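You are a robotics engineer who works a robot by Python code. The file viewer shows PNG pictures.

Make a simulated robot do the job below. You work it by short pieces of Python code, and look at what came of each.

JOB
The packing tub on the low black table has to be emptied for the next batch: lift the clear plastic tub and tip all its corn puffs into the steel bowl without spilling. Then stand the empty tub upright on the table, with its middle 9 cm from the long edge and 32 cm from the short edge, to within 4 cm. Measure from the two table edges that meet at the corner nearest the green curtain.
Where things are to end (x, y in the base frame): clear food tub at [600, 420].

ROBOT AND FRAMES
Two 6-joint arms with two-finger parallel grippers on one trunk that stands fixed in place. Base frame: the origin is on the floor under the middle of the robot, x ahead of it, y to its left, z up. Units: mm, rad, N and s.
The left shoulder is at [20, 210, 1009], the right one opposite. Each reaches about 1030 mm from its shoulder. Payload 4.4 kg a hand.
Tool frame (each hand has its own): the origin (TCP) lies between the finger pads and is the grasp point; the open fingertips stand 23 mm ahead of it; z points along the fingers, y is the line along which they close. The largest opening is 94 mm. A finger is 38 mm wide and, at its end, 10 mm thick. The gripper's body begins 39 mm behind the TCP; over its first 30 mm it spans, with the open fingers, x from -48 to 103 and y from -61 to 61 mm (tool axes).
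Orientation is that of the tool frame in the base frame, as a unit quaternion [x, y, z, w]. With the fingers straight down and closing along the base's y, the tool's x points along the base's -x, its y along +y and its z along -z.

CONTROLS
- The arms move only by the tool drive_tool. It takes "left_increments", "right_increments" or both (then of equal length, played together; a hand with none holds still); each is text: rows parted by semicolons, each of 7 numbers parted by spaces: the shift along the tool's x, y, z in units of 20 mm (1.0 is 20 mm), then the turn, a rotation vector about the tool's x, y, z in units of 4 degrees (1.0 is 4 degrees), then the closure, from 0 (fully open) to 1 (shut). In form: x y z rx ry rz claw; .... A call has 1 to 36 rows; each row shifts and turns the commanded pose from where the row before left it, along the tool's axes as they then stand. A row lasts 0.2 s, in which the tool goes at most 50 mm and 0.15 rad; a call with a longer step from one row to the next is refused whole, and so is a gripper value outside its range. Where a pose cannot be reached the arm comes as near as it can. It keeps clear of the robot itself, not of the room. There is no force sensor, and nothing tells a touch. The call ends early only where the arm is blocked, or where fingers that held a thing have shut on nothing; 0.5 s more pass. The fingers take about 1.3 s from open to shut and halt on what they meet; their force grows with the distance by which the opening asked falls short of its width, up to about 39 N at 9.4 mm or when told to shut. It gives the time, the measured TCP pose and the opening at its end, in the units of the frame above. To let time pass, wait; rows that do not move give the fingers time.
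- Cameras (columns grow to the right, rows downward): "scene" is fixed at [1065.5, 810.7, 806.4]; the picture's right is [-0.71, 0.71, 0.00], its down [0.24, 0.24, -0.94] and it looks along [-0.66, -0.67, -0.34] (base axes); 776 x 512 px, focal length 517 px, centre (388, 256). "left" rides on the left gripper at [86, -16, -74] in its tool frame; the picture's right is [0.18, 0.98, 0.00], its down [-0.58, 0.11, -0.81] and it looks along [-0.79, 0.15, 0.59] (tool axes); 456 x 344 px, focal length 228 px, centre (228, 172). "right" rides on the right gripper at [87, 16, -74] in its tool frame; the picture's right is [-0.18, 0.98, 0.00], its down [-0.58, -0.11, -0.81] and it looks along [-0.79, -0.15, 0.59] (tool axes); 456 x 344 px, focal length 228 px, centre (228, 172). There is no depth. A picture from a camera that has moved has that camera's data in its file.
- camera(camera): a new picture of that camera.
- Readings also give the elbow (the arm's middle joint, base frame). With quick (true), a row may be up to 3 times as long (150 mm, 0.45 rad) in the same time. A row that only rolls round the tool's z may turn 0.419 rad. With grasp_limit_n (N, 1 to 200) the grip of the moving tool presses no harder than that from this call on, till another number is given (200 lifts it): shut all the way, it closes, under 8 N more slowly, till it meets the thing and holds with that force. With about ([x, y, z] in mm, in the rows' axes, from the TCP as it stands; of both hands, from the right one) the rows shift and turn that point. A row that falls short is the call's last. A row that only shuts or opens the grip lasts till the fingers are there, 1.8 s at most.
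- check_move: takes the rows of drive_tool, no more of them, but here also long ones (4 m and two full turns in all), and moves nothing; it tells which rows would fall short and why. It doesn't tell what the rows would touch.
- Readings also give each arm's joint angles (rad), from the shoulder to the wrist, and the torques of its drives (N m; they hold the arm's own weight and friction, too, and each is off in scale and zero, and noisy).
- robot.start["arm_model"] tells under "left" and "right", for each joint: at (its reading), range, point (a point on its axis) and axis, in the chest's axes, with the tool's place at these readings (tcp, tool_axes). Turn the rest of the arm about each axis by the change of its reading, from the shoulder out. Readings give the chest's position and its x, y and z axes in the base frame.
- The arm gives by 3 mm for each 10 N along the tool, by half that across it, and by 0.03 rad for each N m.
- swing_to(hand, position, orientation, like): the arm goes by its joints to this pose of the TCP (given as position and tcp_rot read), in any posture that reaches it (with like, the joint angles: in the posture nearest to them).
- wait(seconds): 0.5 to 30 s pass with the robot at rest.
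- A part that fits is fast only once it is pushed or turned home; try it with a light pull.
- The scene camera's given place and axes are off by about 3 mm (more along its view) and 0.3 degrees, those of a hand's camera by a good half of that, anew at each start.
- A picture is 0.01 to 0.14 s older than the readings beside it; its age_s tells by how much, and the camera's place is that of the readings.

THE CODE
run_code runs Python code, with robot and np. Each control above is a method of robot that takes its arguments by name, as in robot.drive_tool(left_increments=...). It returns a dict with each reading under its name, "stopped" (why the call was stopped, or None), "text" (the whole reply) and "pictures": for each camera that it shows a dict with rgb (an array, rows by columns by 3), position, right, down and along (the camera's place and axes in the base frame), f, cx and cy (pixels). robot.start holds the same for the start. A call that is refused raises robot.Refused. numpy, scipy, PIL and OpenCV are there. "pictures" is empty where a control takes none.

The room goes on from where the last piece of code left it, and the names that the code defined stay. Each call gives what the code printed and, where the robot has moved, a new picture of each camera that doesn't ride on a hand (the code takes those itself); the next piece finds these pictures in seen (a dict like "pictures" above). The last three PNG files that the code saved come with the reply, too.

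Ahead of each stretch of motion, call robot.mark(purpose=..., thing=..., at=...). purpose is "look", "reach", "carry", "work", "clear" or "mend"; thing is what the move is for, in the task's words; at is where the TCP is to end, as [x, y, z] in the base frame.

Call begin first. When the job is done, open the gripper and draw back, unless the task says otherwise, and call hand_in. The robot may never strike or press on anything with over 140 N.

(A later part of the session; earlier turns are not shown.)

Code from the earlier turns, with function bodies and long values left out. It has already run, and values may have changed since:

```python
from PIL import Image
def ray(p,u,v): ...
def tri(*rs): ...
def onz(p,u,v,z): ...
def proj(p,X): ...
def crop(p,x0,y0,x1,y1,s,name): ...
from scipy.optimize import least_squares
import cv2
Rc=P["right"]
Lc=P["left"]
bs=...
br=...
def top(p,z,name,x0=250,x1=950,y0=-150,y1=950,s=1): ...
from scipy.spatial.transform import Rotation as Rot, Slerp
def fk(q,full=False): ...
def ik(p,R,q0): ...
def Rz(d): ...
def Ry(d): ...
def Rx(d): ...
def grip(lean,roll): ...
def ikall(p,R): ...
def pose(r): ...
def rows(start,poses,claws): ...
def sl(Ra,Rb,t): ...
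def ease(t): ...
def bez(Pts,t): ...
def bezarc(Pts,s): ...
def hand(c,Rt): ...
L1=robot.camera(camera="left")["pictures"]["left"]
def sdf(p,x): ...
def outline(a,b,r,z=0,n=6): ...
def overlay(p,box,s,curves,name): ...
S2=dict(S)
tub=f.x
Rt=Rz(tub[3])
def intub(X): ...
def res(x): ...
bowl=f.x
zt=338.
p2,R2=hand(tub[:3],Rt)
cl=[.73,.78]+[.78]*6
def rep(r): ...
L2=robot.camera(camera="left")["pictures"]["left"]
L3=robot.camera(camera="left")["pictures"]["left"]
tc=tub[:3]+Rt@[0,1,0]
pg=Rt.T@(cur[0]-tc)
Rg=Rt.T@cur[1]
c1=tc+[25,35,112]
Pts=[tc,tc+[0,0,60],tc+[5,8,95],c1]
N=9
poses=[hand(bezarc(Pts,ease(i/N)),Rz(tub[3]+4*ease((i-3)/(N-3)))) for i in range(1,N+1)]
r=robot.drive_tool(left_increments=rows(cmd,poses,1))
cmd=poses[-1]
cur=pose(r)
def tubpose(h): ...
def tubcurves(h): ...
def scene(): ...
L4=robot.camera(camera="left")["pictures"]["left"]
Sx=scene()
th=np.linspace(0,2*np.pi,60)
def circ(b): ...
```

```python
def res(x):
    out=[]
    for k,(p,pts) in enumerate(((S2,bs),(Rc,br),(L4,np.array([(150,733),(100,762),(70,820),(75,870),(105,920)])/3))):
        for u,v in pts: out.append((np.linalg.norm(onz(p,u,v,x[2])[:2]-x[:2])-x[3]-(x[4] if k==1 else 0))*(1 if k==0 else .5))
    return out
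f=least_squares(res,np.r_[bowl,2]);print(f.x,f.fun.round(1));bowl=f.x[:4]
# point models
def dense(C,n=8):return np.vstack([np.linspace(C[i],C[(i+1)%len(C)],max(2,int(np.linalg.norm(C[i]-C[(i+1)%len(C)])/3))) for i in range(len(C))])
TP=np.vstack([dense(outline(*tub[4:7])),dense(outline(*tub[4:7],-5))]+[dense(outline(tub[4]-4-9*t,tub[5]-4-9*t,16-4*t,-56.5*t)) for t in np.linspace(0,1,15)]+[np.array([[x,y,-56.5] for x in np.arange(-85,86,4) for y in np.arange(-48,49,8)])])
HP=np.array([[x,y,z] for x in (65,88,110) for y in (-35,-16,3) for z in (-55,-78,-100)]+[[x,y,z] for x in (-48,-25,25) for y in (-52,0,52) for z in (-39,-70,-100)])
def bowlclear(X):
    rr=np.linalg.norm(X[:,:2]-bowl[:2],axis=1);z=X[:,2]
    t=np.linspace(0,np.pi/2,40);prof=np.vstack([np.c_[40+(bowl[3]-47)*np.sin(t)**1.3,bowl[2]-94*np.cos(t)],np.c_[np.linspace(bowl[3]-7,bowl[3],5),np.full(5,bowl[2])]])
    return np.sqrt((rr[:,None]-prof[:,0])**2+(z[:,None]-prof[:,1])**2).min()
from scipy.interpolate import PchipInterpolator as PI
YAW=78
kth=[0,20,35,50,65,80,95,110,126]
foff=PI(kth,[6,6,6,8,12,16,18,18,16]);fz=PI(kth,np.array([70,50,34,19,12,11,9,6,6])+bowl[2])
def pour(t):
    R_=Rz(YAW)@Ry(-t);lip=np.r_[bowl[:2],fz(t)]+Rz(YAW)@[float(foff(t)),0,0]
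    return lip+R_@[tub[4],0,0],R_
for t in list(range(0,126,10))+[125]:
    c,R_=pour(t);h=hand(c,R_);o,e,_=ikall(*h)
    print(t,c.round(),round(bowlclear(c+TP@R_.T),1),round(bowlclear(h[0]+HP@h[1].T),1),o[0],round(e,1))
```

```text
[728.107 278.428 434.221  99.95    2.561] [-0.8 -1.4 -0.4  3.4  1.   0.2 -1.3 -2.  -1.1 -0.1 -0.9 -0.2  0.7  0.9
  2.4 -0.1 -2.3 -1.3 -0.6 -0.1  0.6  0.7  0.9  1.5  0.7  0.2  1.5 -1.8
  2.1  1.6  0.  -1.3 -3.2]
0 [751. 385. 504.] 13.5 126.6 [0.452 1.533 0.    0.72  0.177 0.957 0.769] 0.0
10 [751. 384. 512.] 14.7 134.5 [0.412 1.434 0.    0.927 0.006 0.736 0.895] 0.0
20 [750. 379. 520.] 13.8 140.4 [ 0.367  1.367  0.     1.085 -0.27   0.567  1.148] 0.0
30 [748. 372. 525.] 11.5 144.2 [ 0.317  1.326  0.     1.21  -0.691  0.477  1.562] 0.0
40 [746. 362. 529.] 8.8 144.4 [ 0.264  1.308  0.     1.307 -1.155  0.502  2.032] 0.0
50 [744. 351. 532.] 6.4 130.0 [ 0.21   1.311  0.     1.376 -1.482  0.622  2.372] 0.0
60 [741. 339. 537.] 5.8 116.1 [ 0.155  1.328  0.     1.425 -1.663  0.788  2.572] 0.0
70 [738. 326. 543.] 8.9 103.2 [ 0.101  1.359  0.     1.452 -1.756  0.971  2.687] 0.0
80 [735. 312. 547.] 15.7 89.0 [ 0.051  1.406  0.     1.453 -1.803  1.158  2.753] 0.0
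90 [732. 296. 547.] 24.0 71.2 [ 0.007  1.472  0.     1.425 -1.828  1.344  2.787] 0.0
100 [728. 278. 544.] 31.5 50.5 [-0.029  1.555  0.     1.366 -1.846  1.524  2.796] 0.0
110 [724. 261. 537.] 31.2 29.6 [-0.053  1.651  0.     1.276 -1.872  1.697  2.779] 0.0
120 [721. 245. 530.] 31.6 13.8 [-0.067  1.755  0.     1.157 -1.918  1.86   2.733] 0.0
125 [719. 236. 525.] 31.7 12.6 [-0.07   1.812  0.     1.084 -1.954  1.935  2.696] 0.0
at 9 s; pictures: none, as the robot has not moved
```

```python
fz=PI(kth,np.array([72,52,36,22,14,11,9,8,9])+bowl[2])
ca,Ra=tubpose(cmd);cb,Rb=pour(15)
Pts=[ca,ca+[50,70,32],cb+[-50,-45,22],cb]
N=15;poses=[];y0=tub[3]+4
for i in range(1,N+1):
    s=ease(i/N);R_=Rz(y0+(YAW-y0)*ease(i/(N-2)))@Ry(-15*ease((i-7)/(N-7)));c=bezarc(Pts,s)
    poses.append(hand(c,R_));print(c.round(),round(bowlclear(c+TP@R_.T),1),ikall(*poses[-1])[0][0])
txt=rows(cmd,poses,1)
ck=robot.check_move(left_increments=rows(cmd,poses+[hand(*pour(t)) for t in range(25,126,10)],1))["text"];print(ck)
if "every row" in ck:
    robot.mark(purpose="carry",thing="clear plastic tub",at=poses[-1][0].tolist())
    r=robot.drive_tool(left_increments=txt);cmd=poses[-1];cur=pose(r);rep(r)
    def look():
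        global Lx,Sx,Rx_
        Lx=robot.camera(camera="left")["pictures"]["left"];overlay(Lx,(0,0,456,344),2,[],"a.png")
        Sx=scene();overlay(Sx,(170,160,500,450),4,tubcurves(cur),"b.png")
        Rx_=robot.camera(camera="right")["pictures"]["right"];overlay(Rx_,(240,0,456,180),5,[],"c.png")
    look()
```

```text
[511. 108. 508.] 83.2 [0.163 1.364 0.    1.743 0.23  0.286 0.473]
[517. 117. 511.] 72.3 [0.177 1.352 0.    1.737 0.232 0.296 0.478]
[529. 132. 516.] 55.8 [0.198 1.336 0.    1.723 0.235 0.315 0.488]
[545. 152. 521.] 38.3 [0.225 1.318 0.    1.696 0.237 0.343 0.504]
[564. 176. 526.] 35.0 [0.256 1.303 0.    1.656 0.237 0.38  0.525]
[587. 203. 529.] 38.5 [0.288 1.294 0.    1.6   0.237 0.424 0.552]
[612. 232. 532.] 40.9 [0.319 1.291 0.    1.529 0.236 0.475 0.584]
[637. 261. 533.] 41.6 [0.346 1.295 0.    1.449 0.222 0.521 0.629]
[662. 290. 533.] 38.5 [0.366 1.303 0.    1.369 0.187 0.552 0.694]
[686. 316. 531.] 33.5 [0.378 1.315 0.    1.29  0.132 0.573 0.771]
[707. 339. 529.] 27.7 [0.385 1.331 0.    1.213 0.064 0.59  0.85 ]
[725. 358. 526.] 28.4 [ 0.388  1.35   0.     1.14  -0.006  0.606  0.921]
[739. 371. 522.] 23.3 [ 0.389  1.371  0.     1.077 -0.064  0.624  0.969]
[747. 379. 519.] 18.4 [ 0.39   1.387  0.     1.032 -0.102  0.639  0.995]
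[750. 382. 518.] 16.4 [ 0.39   1.393  0.     1.016 -0.115  0.644  1.004]
every row is in reach
None 12.6 [693.1 425.1 524.2] err [-0.186  2.336 -1.144] [ 0.045 -0.077  0.135] gap 6.6 [0.393, 1.389, 0.0, 1.049, -0.119, 0.614, 1.002] [-11.22, -42.19, -1.01, -8.04, -0.07, 0.19, 0.08]
at 13 s; pictures: scene, a.png, b.png, c.png
```

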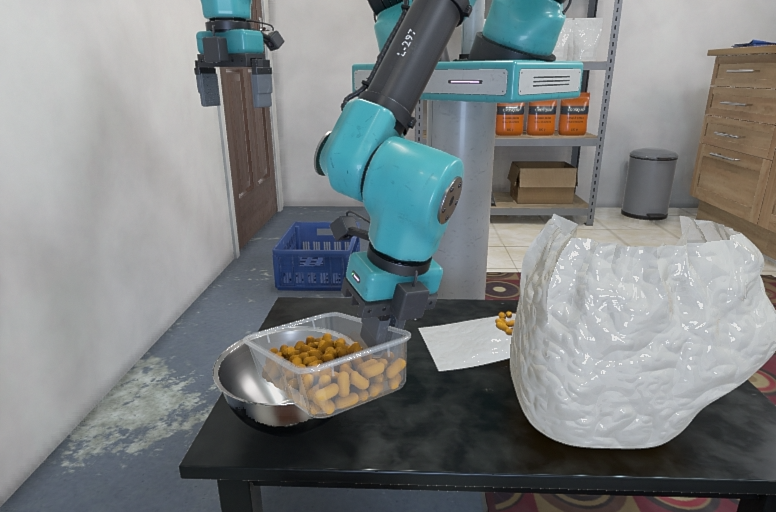

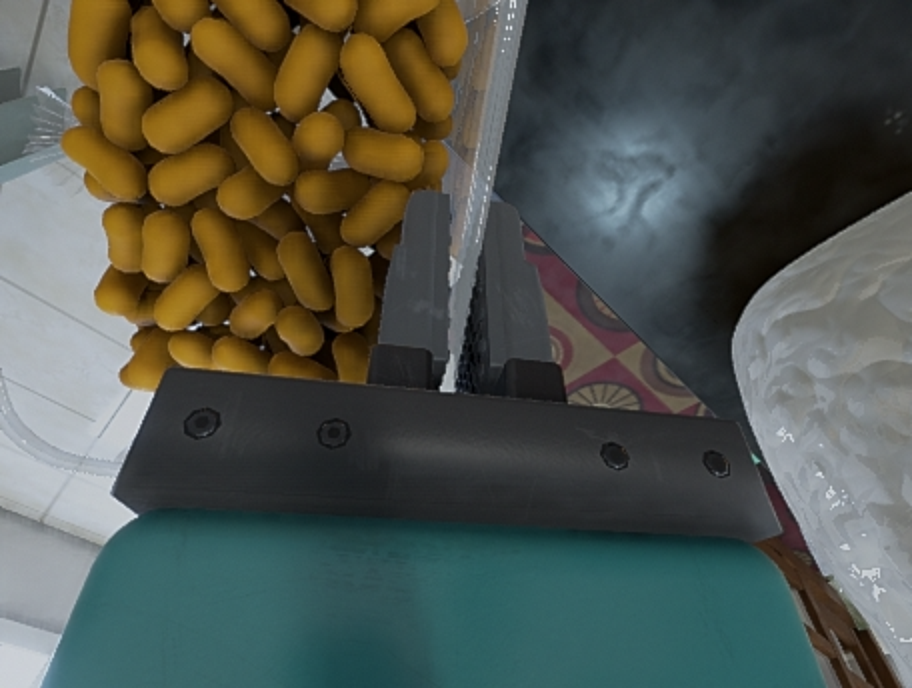

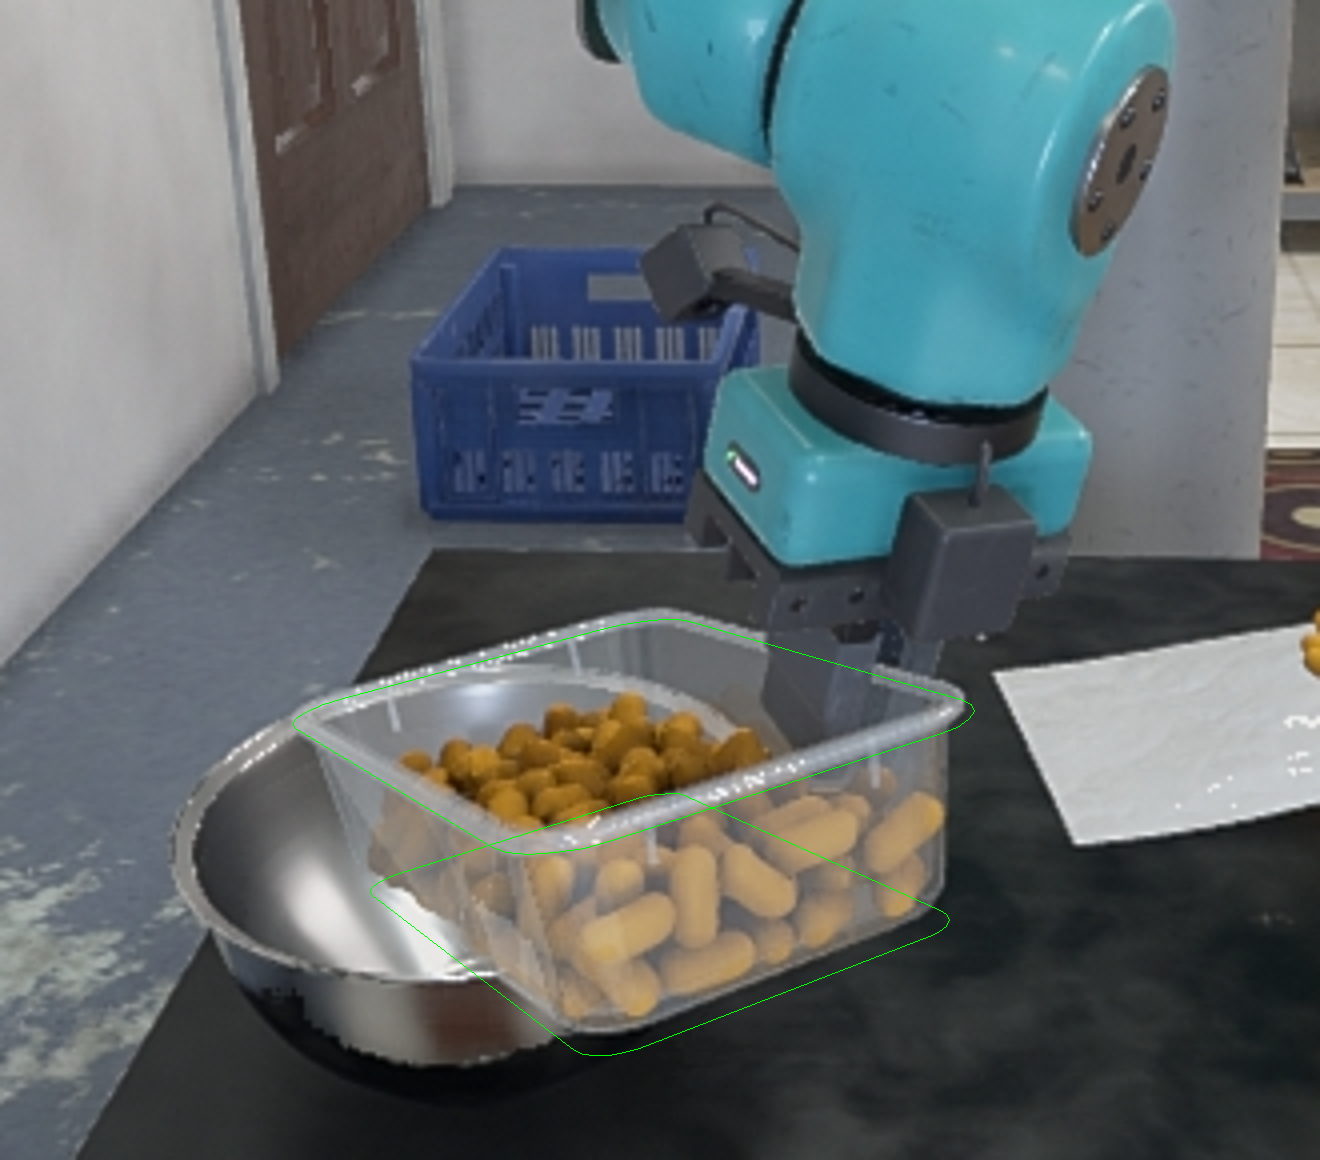

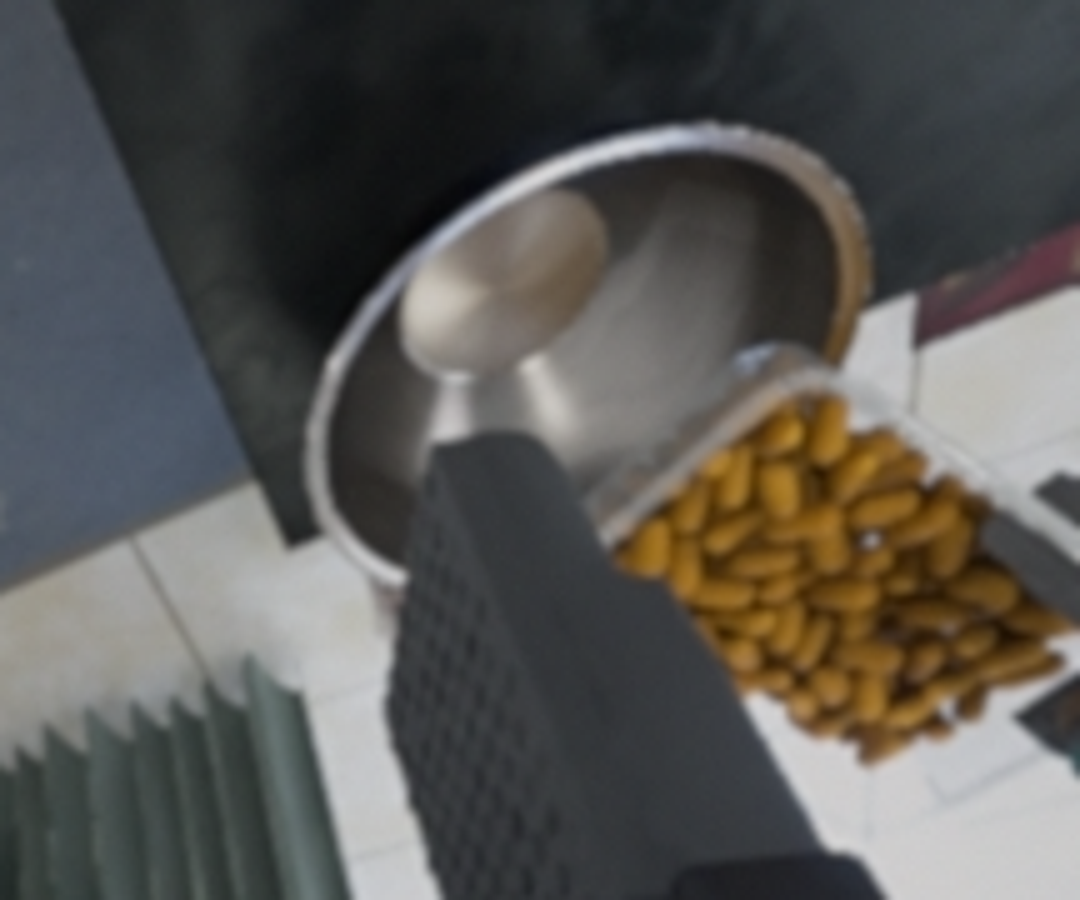

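```python
def trap(N,k=3):
    v=np.minimum(1,np.minimum(np.arange(1,N+1),np.arange(N,0,-1))/k);return np.cumsum(v)/v.sum()
poses=[hand(*pour(15+(72-15)*s)) for s in trap(28)]
robot.mark(purpose="work",thing="tip the corn puffs into the steel bowl",at=hand(*pour(120))[0].tolist())
r=robot.drive_tool(left_increments=rows(cmd,poses,1));cmd=poses[-1];cur=pose(r);rep(r);look()
```

```text
None 18.4 [677.3 346.5 571.1] err [ 0.387  0.762 -1.285] [-0.151 -0.443  0.146] gap 6.6 [0.255, 1.344, 0.0, 1.642, -2.032, 1.031, 2.897] [-10.36, -38.17, -1.07, -4.9, -0.16, 1.11, 0.16]
at 20 s; pictures: scene, a.png, b.png, c.png
```

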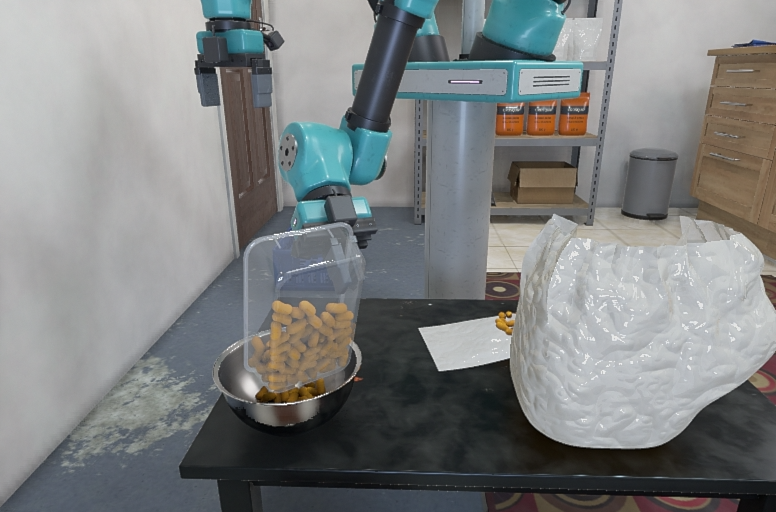

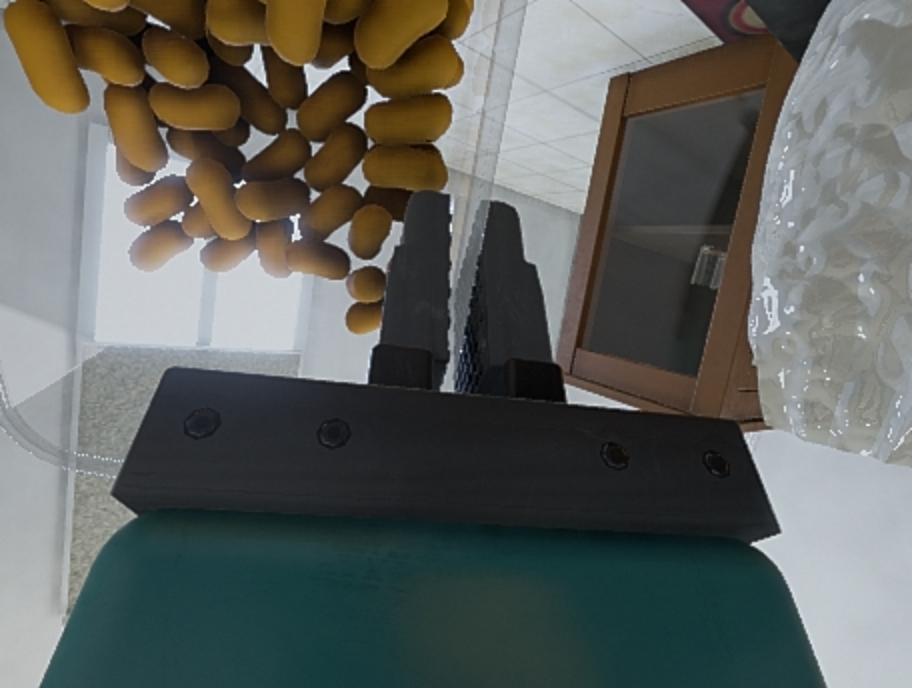

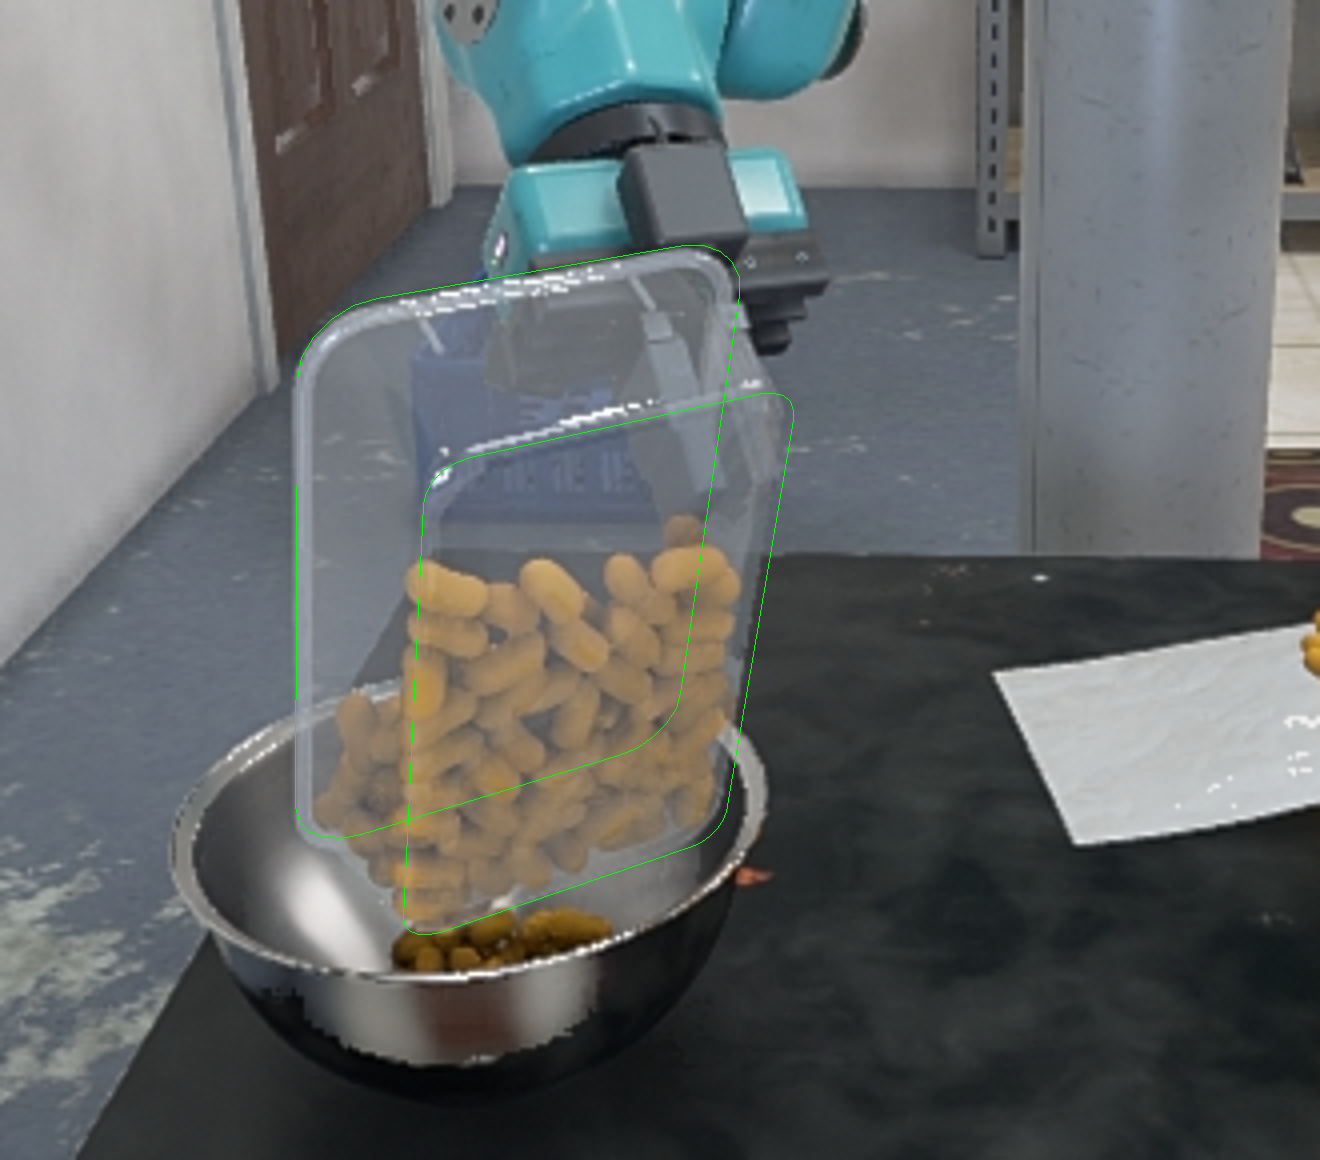

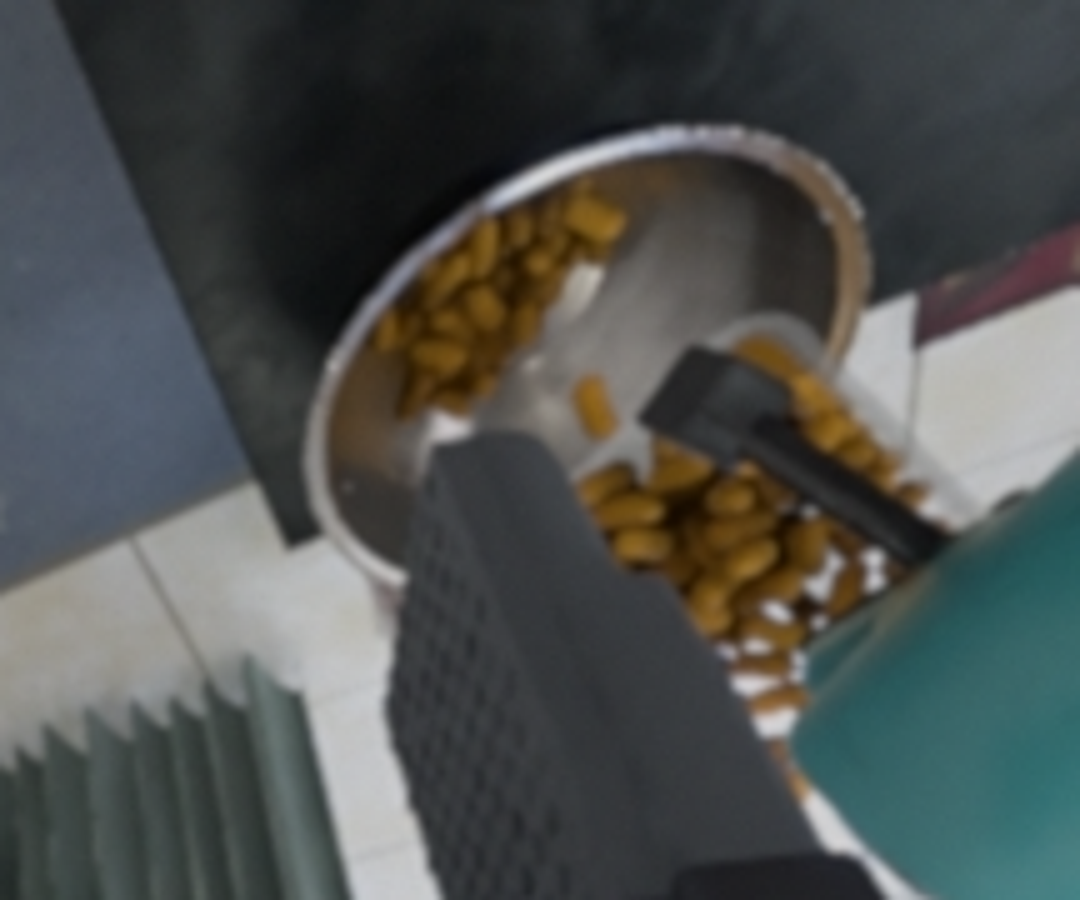

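```python
o72,z72=float(foff(72)),float(fz(72))
kth=[0,20,35,50,65,72,80,90,100,112,126]
foff=PI(kth,[6,6,6,8,12,o72,20,25,26,24,20]);fz=PI(kth,np.array([72,52,36,22,14,z72-bowl[2],10,6,3,4,9])+bowl[2])
q=np.array(r["left_joint angles"])
for t in (72,76,80,85,90,100,110,118,124):
    c,R_=pour(t);h=hand(c,R_);q,e=ik(*h,q)
    print(t,round(bowlclear(c+TP@R_.T),1),round(bowlclear(h[0]+HP@h[1].T),1),q,round(e,1))
v=np.r_[.5,np.linspace(1,1.1,18),np.linspace(1.2,2.4,11),2.2,1.6,.8]
poses=[hand(*pour(72+(122-72)*s)) for s in np.cumsum(v)/v.sum()]
txt=rows(cmd,poses,1);ck=robot.check_move(left_increments=txt)["text"];print(ck)
mc=min(min(bowlclear(tubpose(h)[0]+TP@tubpose(h)[1].T),bowlclear(h[0]+HP@h[1].T)) for h in poses);print(mc)
if "every row" in ck and mc>6:
    robot.mark(purpose="work",thing="tip the corn puffs into the steel bowl",at=poses[-1][0].tolist())
    r=robot.drive_tool(left_increments=txt);cmd=poses[-1];cur=pose(r);rep(r);look()
```

```text
72 10.8 101.4 [ 0.253  1.341  0.     1.645 -2.031  1.025  2.901] 0.0
76 11.9 94.9 [ 0.238  1.361  0.     1.643 -2.038  1.103  2.917] 0.0
80 13.7 87.8 [ 0.224  1.383  0.     1.637 -2.042  1.181  2.929] 0.0
85 16.2 78.0 [ 0.207  1.415  0.     1.623 -2.045  1.277  2.94 ] 0.0
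90 18.9 67.4 [ 0.19   1.452  0.     1.603 -2.044  1.372  2.949] 0.0
100 24.5 45.5 [ 0.159  1.536  0.     1.545 -2.037  1.558  2.954] 0.0
110 28.2 26.1 [ 0.133  1.626  0.     1.466 -2.033  1.736  2.942] 0.0
118 30.2 12.8 [ 0.12   1.704  0.     1.383 -2.044  1.871  2.917] 0.0
124 31.8 8.2 [ 0.116  1.764  0.     1.309 -2.064  1.968  2.886] 0.0
every row is in reach
8.778612509546537
None 27.3 [653.9 246.2 552.9] err [-1.438  1.967 -0.822] [ 0.055 -0.305  0.161] gap 6.6 [0.12, 1.744, 0.0, 1.335, -2.063, 1.941, 2.896] [-10.32, -34.71, -1.3, -3.65, -0.2, 1.29, 0.15]
at 27 s; pictures: scene, a.png, b.png, c.png
```

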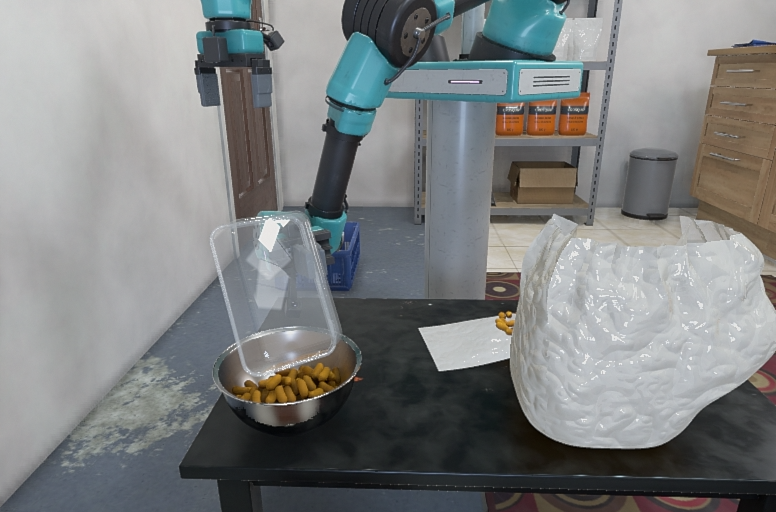

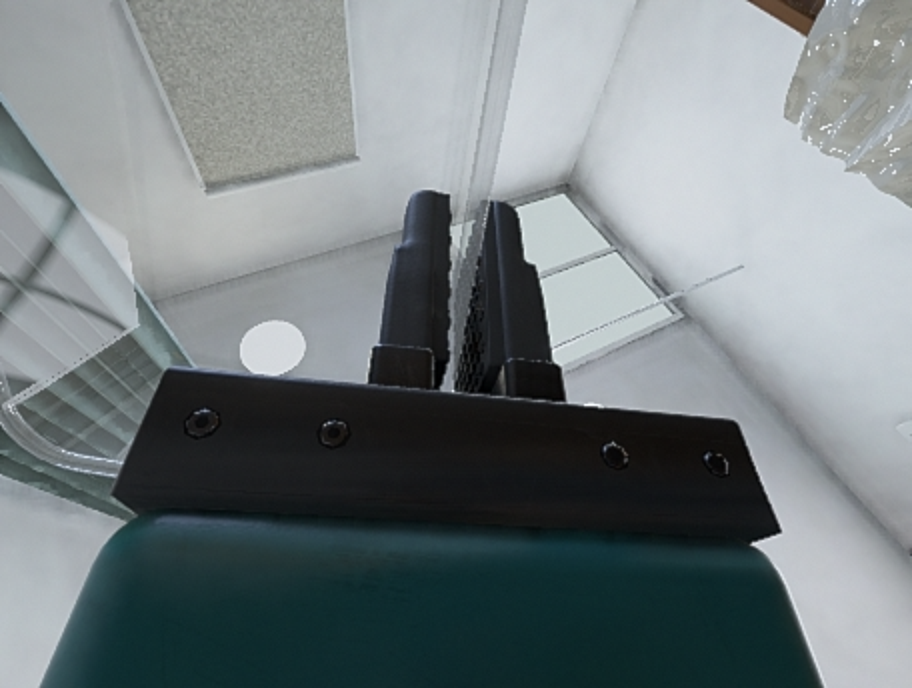

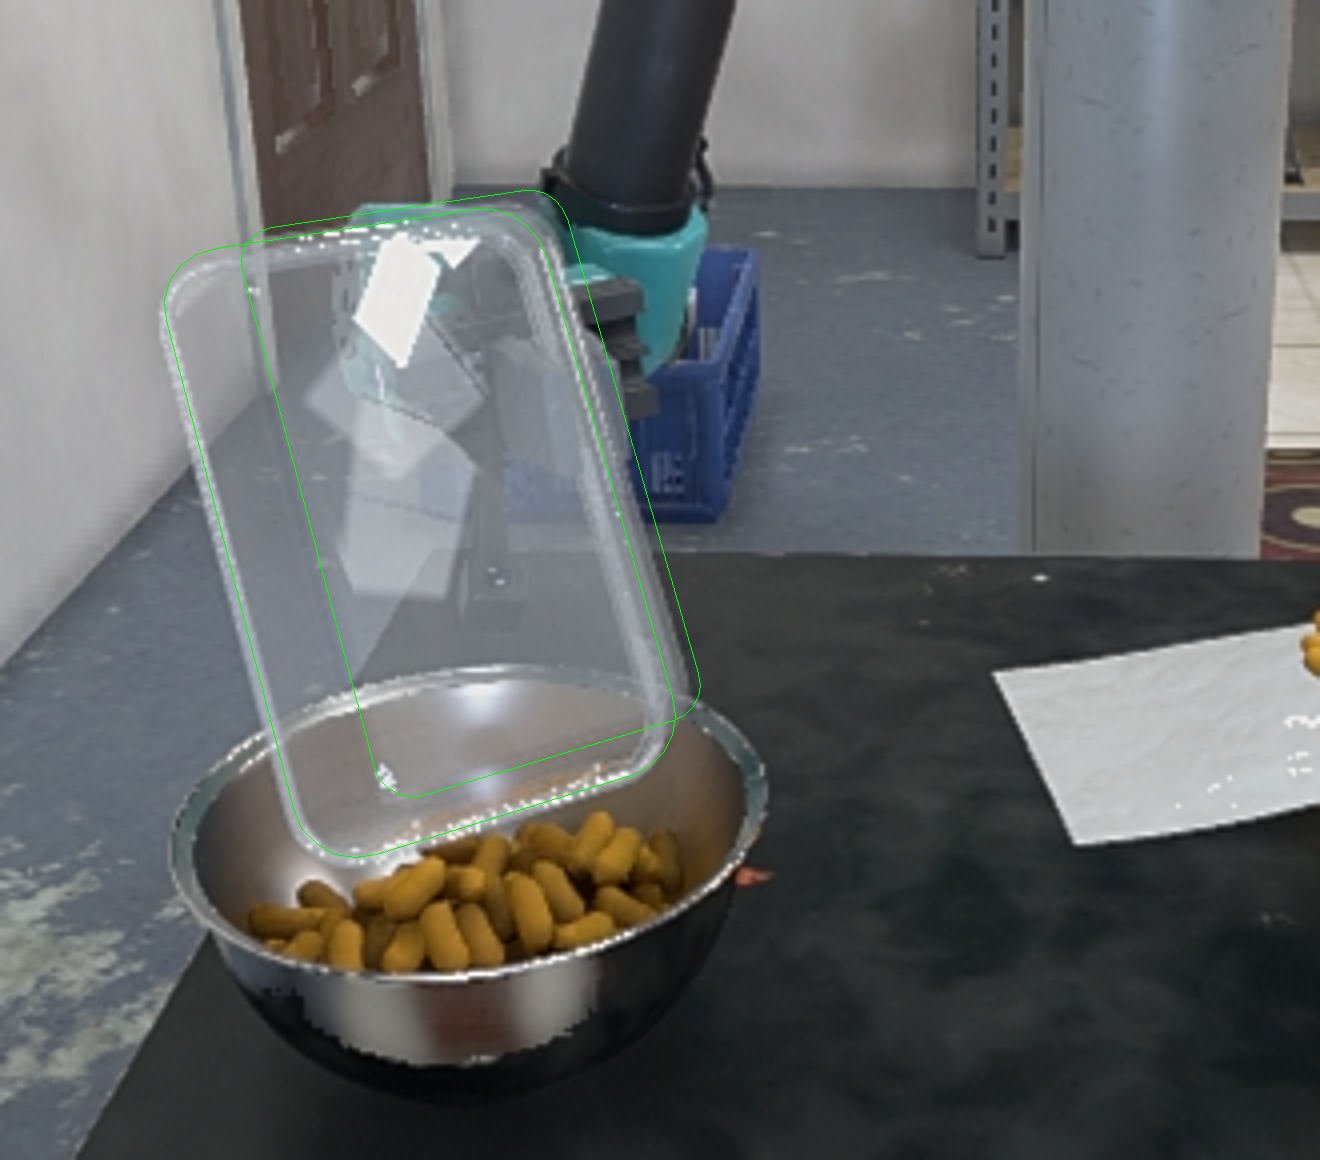

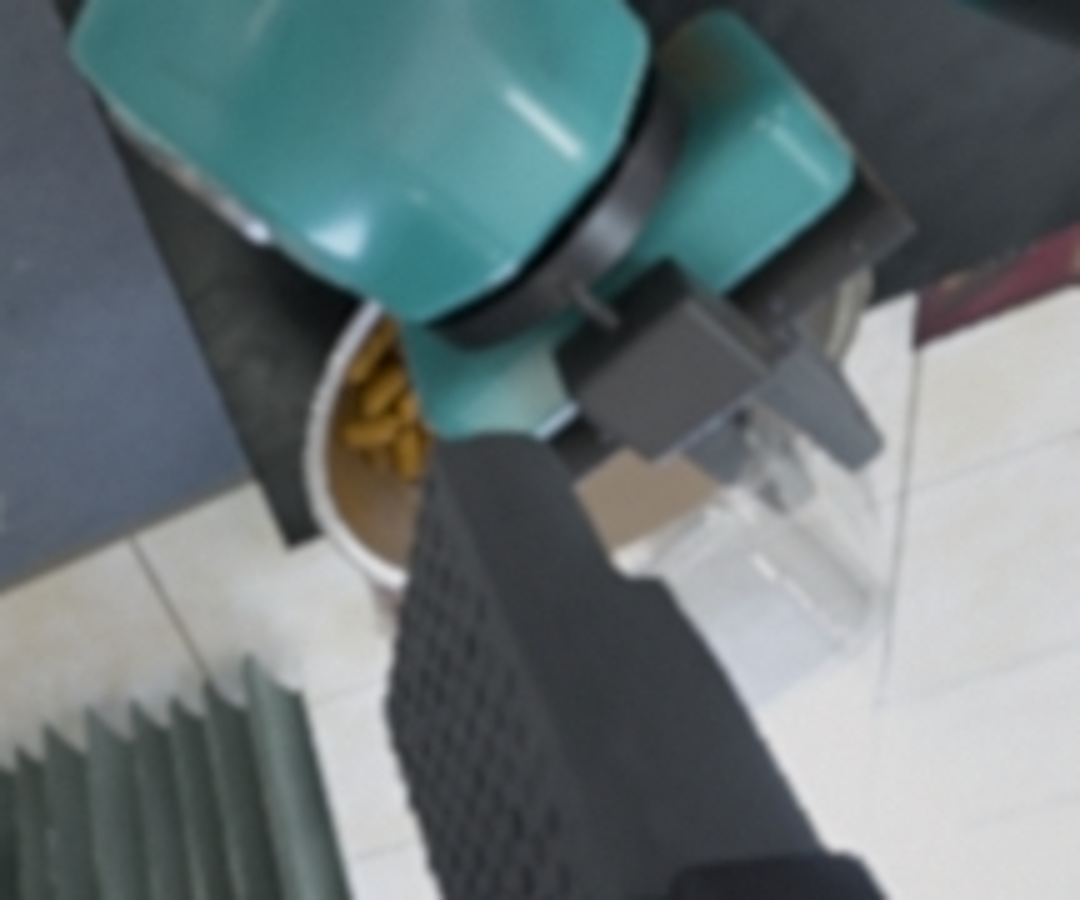

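```python
def handcam(h):
    h0=cur;M=h[1]@h0[1].T
    return dict(position=h[0]+M@(Lx["position"]-h0[0]),right=M@Lx["right"],down=M@Lx["down"],along=M@Lx["along"],f=Lx["f"],cx=228,cy=172)
C15=handcam((np.array([693.1,425.1,524.2]),hand(*pour(15))[1]));C72=handcam((np.array([677.3,346.5,571.1]),hand(*pour(72))[1]))
from matplotlib.path import Path
sil=[(S2,[(555,213),(525,255),(518,310),(510,360),(520,405),(540,435),(570,446),(650,448),(776,350),(800,300),(745,228),(690,214)]),
(C15,np.array([(3000,-1200),(912,192),(840,232),(770,275),(745,305),(733,345),(740,400),(760,455),(790,520),(850,600),(912,670),(2000,2500),(9000,2500)])/2),
(C72,np.array([(1000,-500),(830,0),(800,55),(770,140),(750,280),(760,380),(780,435),(912,462),(3000,1200),(3000,-500)])/2)]
G=np.mgrid[200:640:6,350:800:6,340:660:6].reshape(3,-1).T.astype(float)
for p,pl in sil:G=G[Path(np.array(pl)).contains_points(proj(p,G))|((G-p["position"])@p["along"]<20)]
from scipy.spatial import cKDTree
BT=cKDTree(G)
c0=np.array([883.2,255.7]);e1=onz(S2,776,482,zt)[:2]-c0;e1/=np.linalg.norm(e1);e2=onz(S2,278,297.5,zt)[:2]-c0;e2/=np.linalg.norm(e2)
print(e1,e2,e1@e2,"goal by edges",c0+320*e1+90*e2)
WP=np.array([[50*np.cos(a),55*np.sin(a),z] for a in np.linspace(0,6.28,16) for z in (-110,-140,-177,-220)])
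for gx,gy,yw in [(598,421,43),(598,421,48),(597,422,46),(598,421,38)]:
    c=np.array([gx,gy,394.5]);R_=Rz(yw);h=hand(c,R_);q,e=ik(*h,[.5,1.5,0,1,0,.7,.4])
    print(gx,gy,yw,"bowl",round(bowlclear(c+TP@R_.T),1),"bowl on the way down",round(min(bowlclear(c+[0,0,dz]+TP@R_.T) for dz in range(0,100,10)),1),"bag",BT.query(c+TP@R_.T)[0].min().round(1),[BT.query(h[0]+[0,0,dz]+np.vstack([HP,WP])@h[1].T)[0].min().round(1) for dz in (0,50,100,150)],q,round(e,1))
```

```text
Traceback (most recent call last):
  File "code17", line 6, in <module>
    from matplotlib.path import Path
ModuleNotFoundError: No module named 'matplotlib'
at 27 s; pictures: none, as the robot has not moved
```

```python
def inpoly(pl,uv):
    pl=np.array(pl,float);m=np.zeros(len(uv),bool)
    for a,b in zip(pl,np.roll(pl,-1,0)):
        if a[1]!=b[1]: m^=((a[1]>uv[:,1])!=(b[1]>uv[:,1]))&(uv[:,0]<a[0]+(uv[:,1]-a[1])*(b[0]-a[0])/(b[1]-a[1]))
    return m
sil=[(S2,[(555,213),(525,255),(518,310),(510,360),(520,405),(540,435),(570,446),(650,448),(776,350),(800,300),(745,228),(690,214)]),
(C15,np.array([(3000,-1200),(912,192),(840,232),(770,275),(745,305),(733,345),(740,400),(760,455),(790,520),(850,600),(912,670),(2000,2500),(9000,2500)])/2),
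(C72,np.array([(1000,-500),(830,0),(800,55),(770,140),(750,280),(760,380),(780,435),(912,462),(3000,1200),(3000,-500)])/2)]
G=np.mgrid[200:640:6,350:800:6,340:660:6].reshape(3,-1).T.astype(float)
for p,pl in sil:G=G[inpoly(pl,proj(p,G))|((G-p["position"])@p["along"]<20)]
from scipy.spatial import cKDTree
BT=cKDTree(G);print(len(G),G.max(0))
c0=np.array([883.2,255.7]);e1=onz(S2,776,482,zt)[:2]-c0;e1/=np.linalg.norm(e1);e2=onz(S2,278,297.5,zt)[:2]-c0;e2/=np.linalg.norm(e2)
print(e1,e2,e1@e2,"goal by edges",c0+320*e1+90*e2)
WP=np.array([[50*np.cos(a),55*np.sin(a),z] for a in np.linspace(0,6.28,16) for z in (-110,-140,-177,-220)])
for gx,gy,yw in [(598,421,43),(598,421,48),(597,423,44),(598,421,38)]:
    c=np.array([gx,gy,394.5]);R_=Rz(yw);h=hand(c,R_);q,e=ik(*h,[.5,1.5,0,1,0,.7,.4])
    print(gx,gy,yw,"bowl",round(bowlclear(c+TP@R_.T),1),"bowl on the way down",round(min(bowlclear(c+[0,0,dz]+TP@R_.T) for dz in range(0,100,10)),1),"bag",BT.query(c+TP@R_.T)[0].min().round(1),[float(BT.query(h[0]+[0,0,dz]+np.vstack([HP,WP])@h[1].T)[0].min().round(1)) for dz in (0,50,100,150)],q,round(e,1))
```

```text
114418 [554. 758. 646.]
[-0.683  0.731] [-0.731 -0.683] -0.0004001777979489308 goal by edges [599.043 428.129]
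598 421 43 bowl 37.6 bowl on the way down 25.8 bag 47.4 [2.5, 3.6, 4.0, 6.1] [ 0.587  1.728  0.     0.531 -0.093  1.157  0.23 ] 0.0
598 421 48 bowl 36.8 bowl on the way down 24.9 bag 44.8 [2.6, 3.0, 3.0, 3.8] [ 0.597  1.687  0.     0.626 -0.058  1.082  0.285] 0.0
597 423 44 bowl 39.6 bowl on the way down 27.9 bag 44.9 [3.3, 2.3, 2.7, 5.4] [ 0.591  1.719  0.     0.551 -0.087  1.143  0.239] 0.0
598 421 38 bowl 37.1 bowl on the way down 25.2 bag 47.8 [3.6, 2.7, 3.1, 16.1] [ 0.576  1.789  0.     0.395 -0.128  1.252  0.169] 0.0
at 27 s; pictures: none, as the robot has not moved
```

```python
sil2=[(Lc,np.array([(-2000,-3000),(-2000,-1),(358,-1),(365,50),(385,95),(400,135),(430,163),(470,150),(560,165),(645,175),(730,150),(830,115),(912,107),(3000,107),(3000,-3000)])/2),
(Lx,np.array([(1000,-700),(826,0),(797,70),(783,115),(800,135),(845,170),(912,200),(3000,1200),(3000,-3000)])/2)]
for p,pl in sil2:G=G[inpoly(pl,proj(p,G))|((G-p["position"])@p["along"]<20)|(proj(p,G)[:,1]<0)]
BT=cKDTree(G);print(len(G),G.max(0))
for gx,gy,yw in [(598,421,43),(600,420,43),(603,415,43),(607,411,43),(607,411,40)]:
    c=np.array([gx,gy,394.5]);R_=Rz(yw);h=hand(c,R_);q,e=ik(*h,[.5,1.5,0,1,0,.7,.4])
    print(gx,gy,yw,"bowl",round(min(bowlclear(c+[0,0,dz]+TP@R_.T) for dz in range(0,100,10)),1),"bag",[float(BT.query(h[0]+[0,0,dz]+np.vstack([HP,WP])@h[1].T)[0].min().round(1)) for dz in (0,50,100,150)],q,round(e,1))
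c=np.array([600,420,394.5]);R_=Rz(43);h=hand(c,R_)
im=np.full((1000,1200,3),255,np.uint8)
def dot(X,col,rad=2):
    for x in X:cv2.circle(im,(int((780-x[1])*2),int((850-x[0])*2)),rad,col,-1)
dot(G,(200,200,200),5);dot(G[G[:,2]>500],(150,150,150),4);dot(G[G[:,2]>560],(80,80,80),2)
dot(c+TP@R_.T,(0,160,0),1);dot(circ(bowl),(0,0,0));dot(h[0]+HP@h[1].T,(255,0,0),4);dot(h[0]+WP@h[1].T,(0,0,255),4)
dot([c0+e1*t for t in range(0,700,3)],(0,0,0),1)
q,e=ik(*h,q);pts=fk(q,True)[2];print(np.round(pts));dot(np.linspace(pts[3],pts[5],30),(255,0,255),3)
Image.fromarray(im).save("a.png")
```

```text
112399 [548. 758. 640.]
598 421 43 bowl 25.8 bag [2.5, 3.6, 9.8, 21.8] [ 0.587  1.728  0.     0.531 -0.093  1.157  0.23 ] 0.0
600 420 43 bowl 23.7 bag [3.2, 2.2, 11.6, 24.0] [ 0.584  1.736  0.     0.515 -0.092  1.167  0.231] 0.0
603 415 43 bowl 18.0 bag [2.6, 4.0, 16.9, 29.6] [ 0.577  1.739  0.     0.512 -0.09   1.167  0.238] 0.0
607 411 43 bowl 12.3 bag [2.7, 8.8, 21.4, 34.8] [ 0.57   1.75   0.     0.49  -0.088  1.179  0.242] 0.0
607 411 40 bowl 12.2 bag [3.4, 9.3, 24.2, 36.2] [ 0.564  1.79   0.     0.398 -0.108  1.242  0.205] 0.0
[[  20.  148.  842.]
 [  20.  210. 1009.]
 [ 135.  274.  961.]
 [ 399.  405.  813.]
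 [ 497.  451.  751.]
 [ 626.  558.  549.]
 [ 607.  530.  488.]]
at 27 s; pictures: a.png
```

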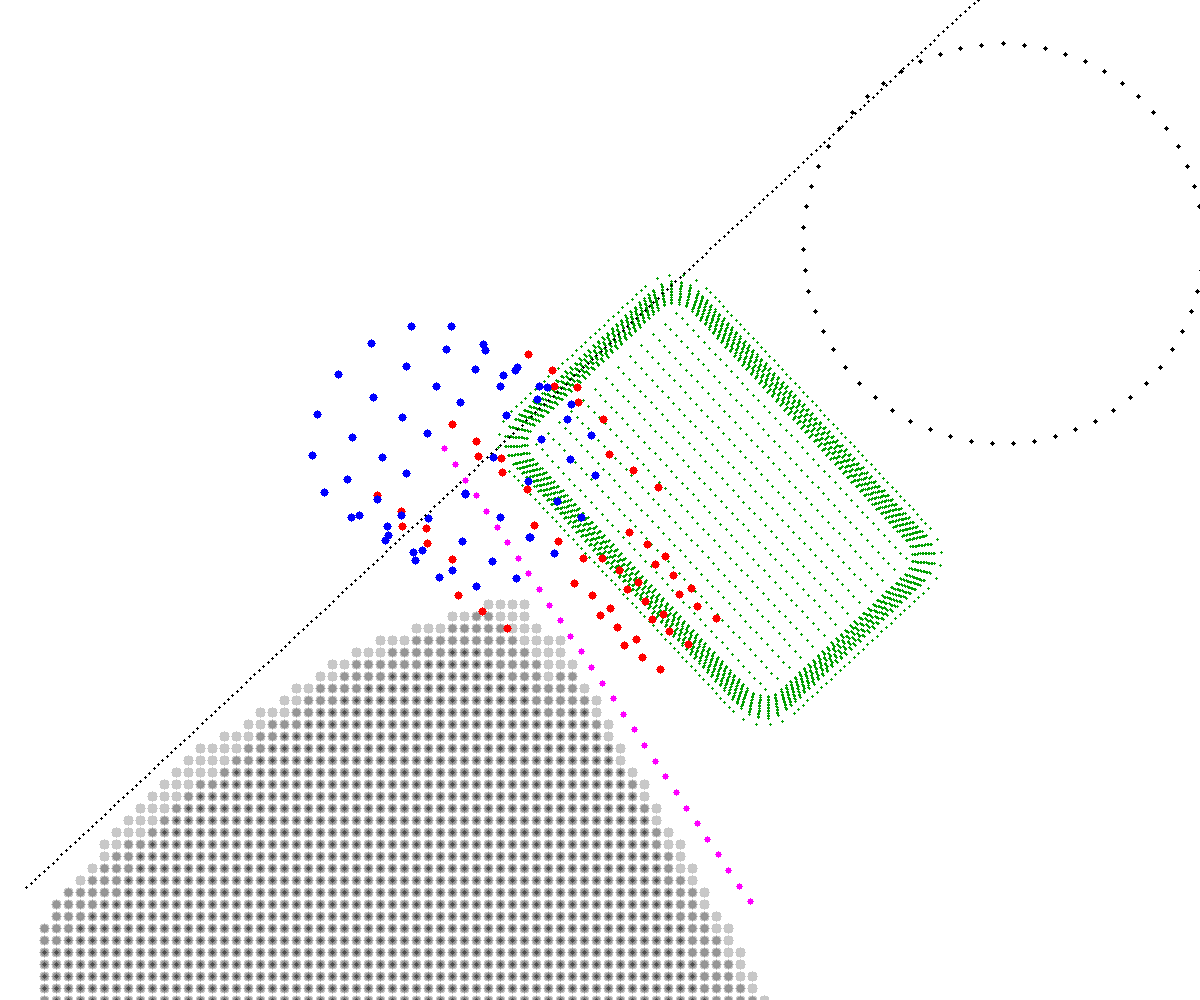

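```python
ca,_=pour(122);cb=np.array([603,415,490.])
N=26;sa=np.r_[trap(21,4),np.ones(5)];poses=[];q=np.array(r["left_joint angles"]);ok=True
Pts=[ca,[735,350,590],[615,405,580],cb]
for i in range(1,N+1):
    c=bezarc(Pts,ease(i/N));R_=Rz(YAW+(43-YAW)*ease((i-8)/(N-10)))@Ry(-122*(1-sa[i-1]));h=hand(c,R_);poses.append(h)
    q,e=ik(*h,q);b=min(bowlclear(c+TP@R_.T),bowlclear(h[0]+HP@h[1].T));g=min(BT.query(h[0]+np.vstack([HP,WP])@h[1].T)[0].min(),BT.query(c+TP@R_.T)[0].min())
    print(c.round(),round(b),round(g),q,round(e,1));ok&=(b>8)&(g>12)&(e<.5)
txt=rows(cmd,poses,1);ck=robot.check_move(left_increments=rows(cmd,poses+[hand([600,419,392],Rz(43))],1))["text"];print(ck,ok)
if "every row" in ck and ok:
    robot.mark(purpose="carry",thing="empty tub",at=hand([600,419,394],Rz(43))[0].tolist())
    r=robot.drive_tool(left_increments=txt);cmd=poses[-1];cur=pose(r);rep(r);look()
    overlay(Sx,(300,200,600,490),4,tubcurves(cur),"b.png");crop(Rx_,0,0,456,344,3,"c.png")
```

```text
[721. 247. 530.] 12 223 [ 0.114  1.729  0.     1.355 -2.046  1.91   2.908] 0.0
[722. 249. 531.] 17 222 [ 0.111  1.697  0.     1.395 -2.03   1.856  2.925] 0.0
[722. 253. 533.] 26 221 [ 0.11   1.651  0.     1.452 -2.014  1.773  2.947] 0.0
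[722. 259. 536.] 30 221 [ 0.114  1.59   0.     1.518 -2.002  1.658  2.968] 0.0
[722. 266. 540.] 29 220 [ 0.125  1.529  0.     1.579 -2.001  1.541  2.981] 0.0
[722. 275. 545.] 29 218 [ 0.144  1.468  0.     1.633 -2.007  1.42   2.987] 0.0
[720. 285. 550.] 27 215 [ 0.169  1.409  0.     1.68  -2.019  1.297  2.987] 0.0
[717. 296. 555.] 25 200 [ 0.2    1.351  0.     1.721 -2.033  1.171  2.98 ] 0.0
[713. 308. 559.] 23 183 [ 0.239  1.297  0.     1.756 -2.053  1.042  2.967] 0.0
[707. 321. 563.] 24 165 [ 0.285  1.246  0.     1.784 -2.082  0.907  2.942] 0.0
[699. 334. 566.] 25 146 [ 0.336  1.202  0.     1.803 -2.11   0.768  2.902] 0.0
[690. 347. 568.] 27 129 [ 0.389  1.166  0.     1.809 -2.123  0.623  2.837] 0.0
[679. 358. 567.] 30 112 [ 0.439  1.14   0.     1.803 -2.095  0.478  2.729] 0.0
[668. 369. 565.] 31 96 [ 0.477  1.127  0.     1.787 -1.97   0.341  2.531] 0.0
[656. 379. 561.] 32 81 [ 0.484  1.127  0.     1.756 -1.587  0.238  2.106] 0.0
[645. 388. 555.] 33 63 [ 0.441  1.157  0.     1.613 -0.685  0.286  1.201] 0.0
[634. 395. 548.] 34 50 [ 0.459  1.2    0.     1.445 -0.262  0.47   0.723] 0.0
[626. 401. 540.] 36 44 [ 0.488  1.252  0.     1.304 -0.113  0.661  0.518] 0.0
[618. 405. 530.] 37 38 [ 0.509  1.305  0.     1.19  -0.065  0.811  0.418] 0.0
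[613. 409. 521.] 35 31 [ 0.522  1.352  0.     1.099 -0.053  0.92   0.36 ] 0.0
[609. 411. 512.] 32 25 [ 0.53   1.388  0.     1.036 -0.058  0.984  0.324] 0.0
[606. 413. 505.] 31 21 [ 0.533  1.408  0.     1.009 -0.073  0.997  0.304] 0.0
[604. 414. 498.] 30 19 [ 0.536  1.424  0.     0.988 -0.082  1.007  0.291] 0.0
[604. 415. 494.] 30 17 [ 0.538  1.435  0.     0.974 -0.085  1.011  0.285] 0.0
[603. 415. 491.] 30 16 [ 0.54   1.442  0.     0.967 -0.086  1.012  0.283] 0.0
[603. 415. 490.] 31 15 [ 0.54   1.444  0.     0.964 -0.086  1.012  0.283] 0.0
every row is in reach True
None 33.4 [580.5 483.3 488.6] err [ 0.017  1.694 -1.12 ] [-0.231 -0.115 -0.002] gap 6.6 [0.541, 1.443, 0.0, 0.962, -0.091, 1.014, 0.286] [-9.37, -40.08, -0.81, -6.84, -0.12, 0.6, 0.09]
at 34 s; pictures: scene, a.png, b.png, c.png
```

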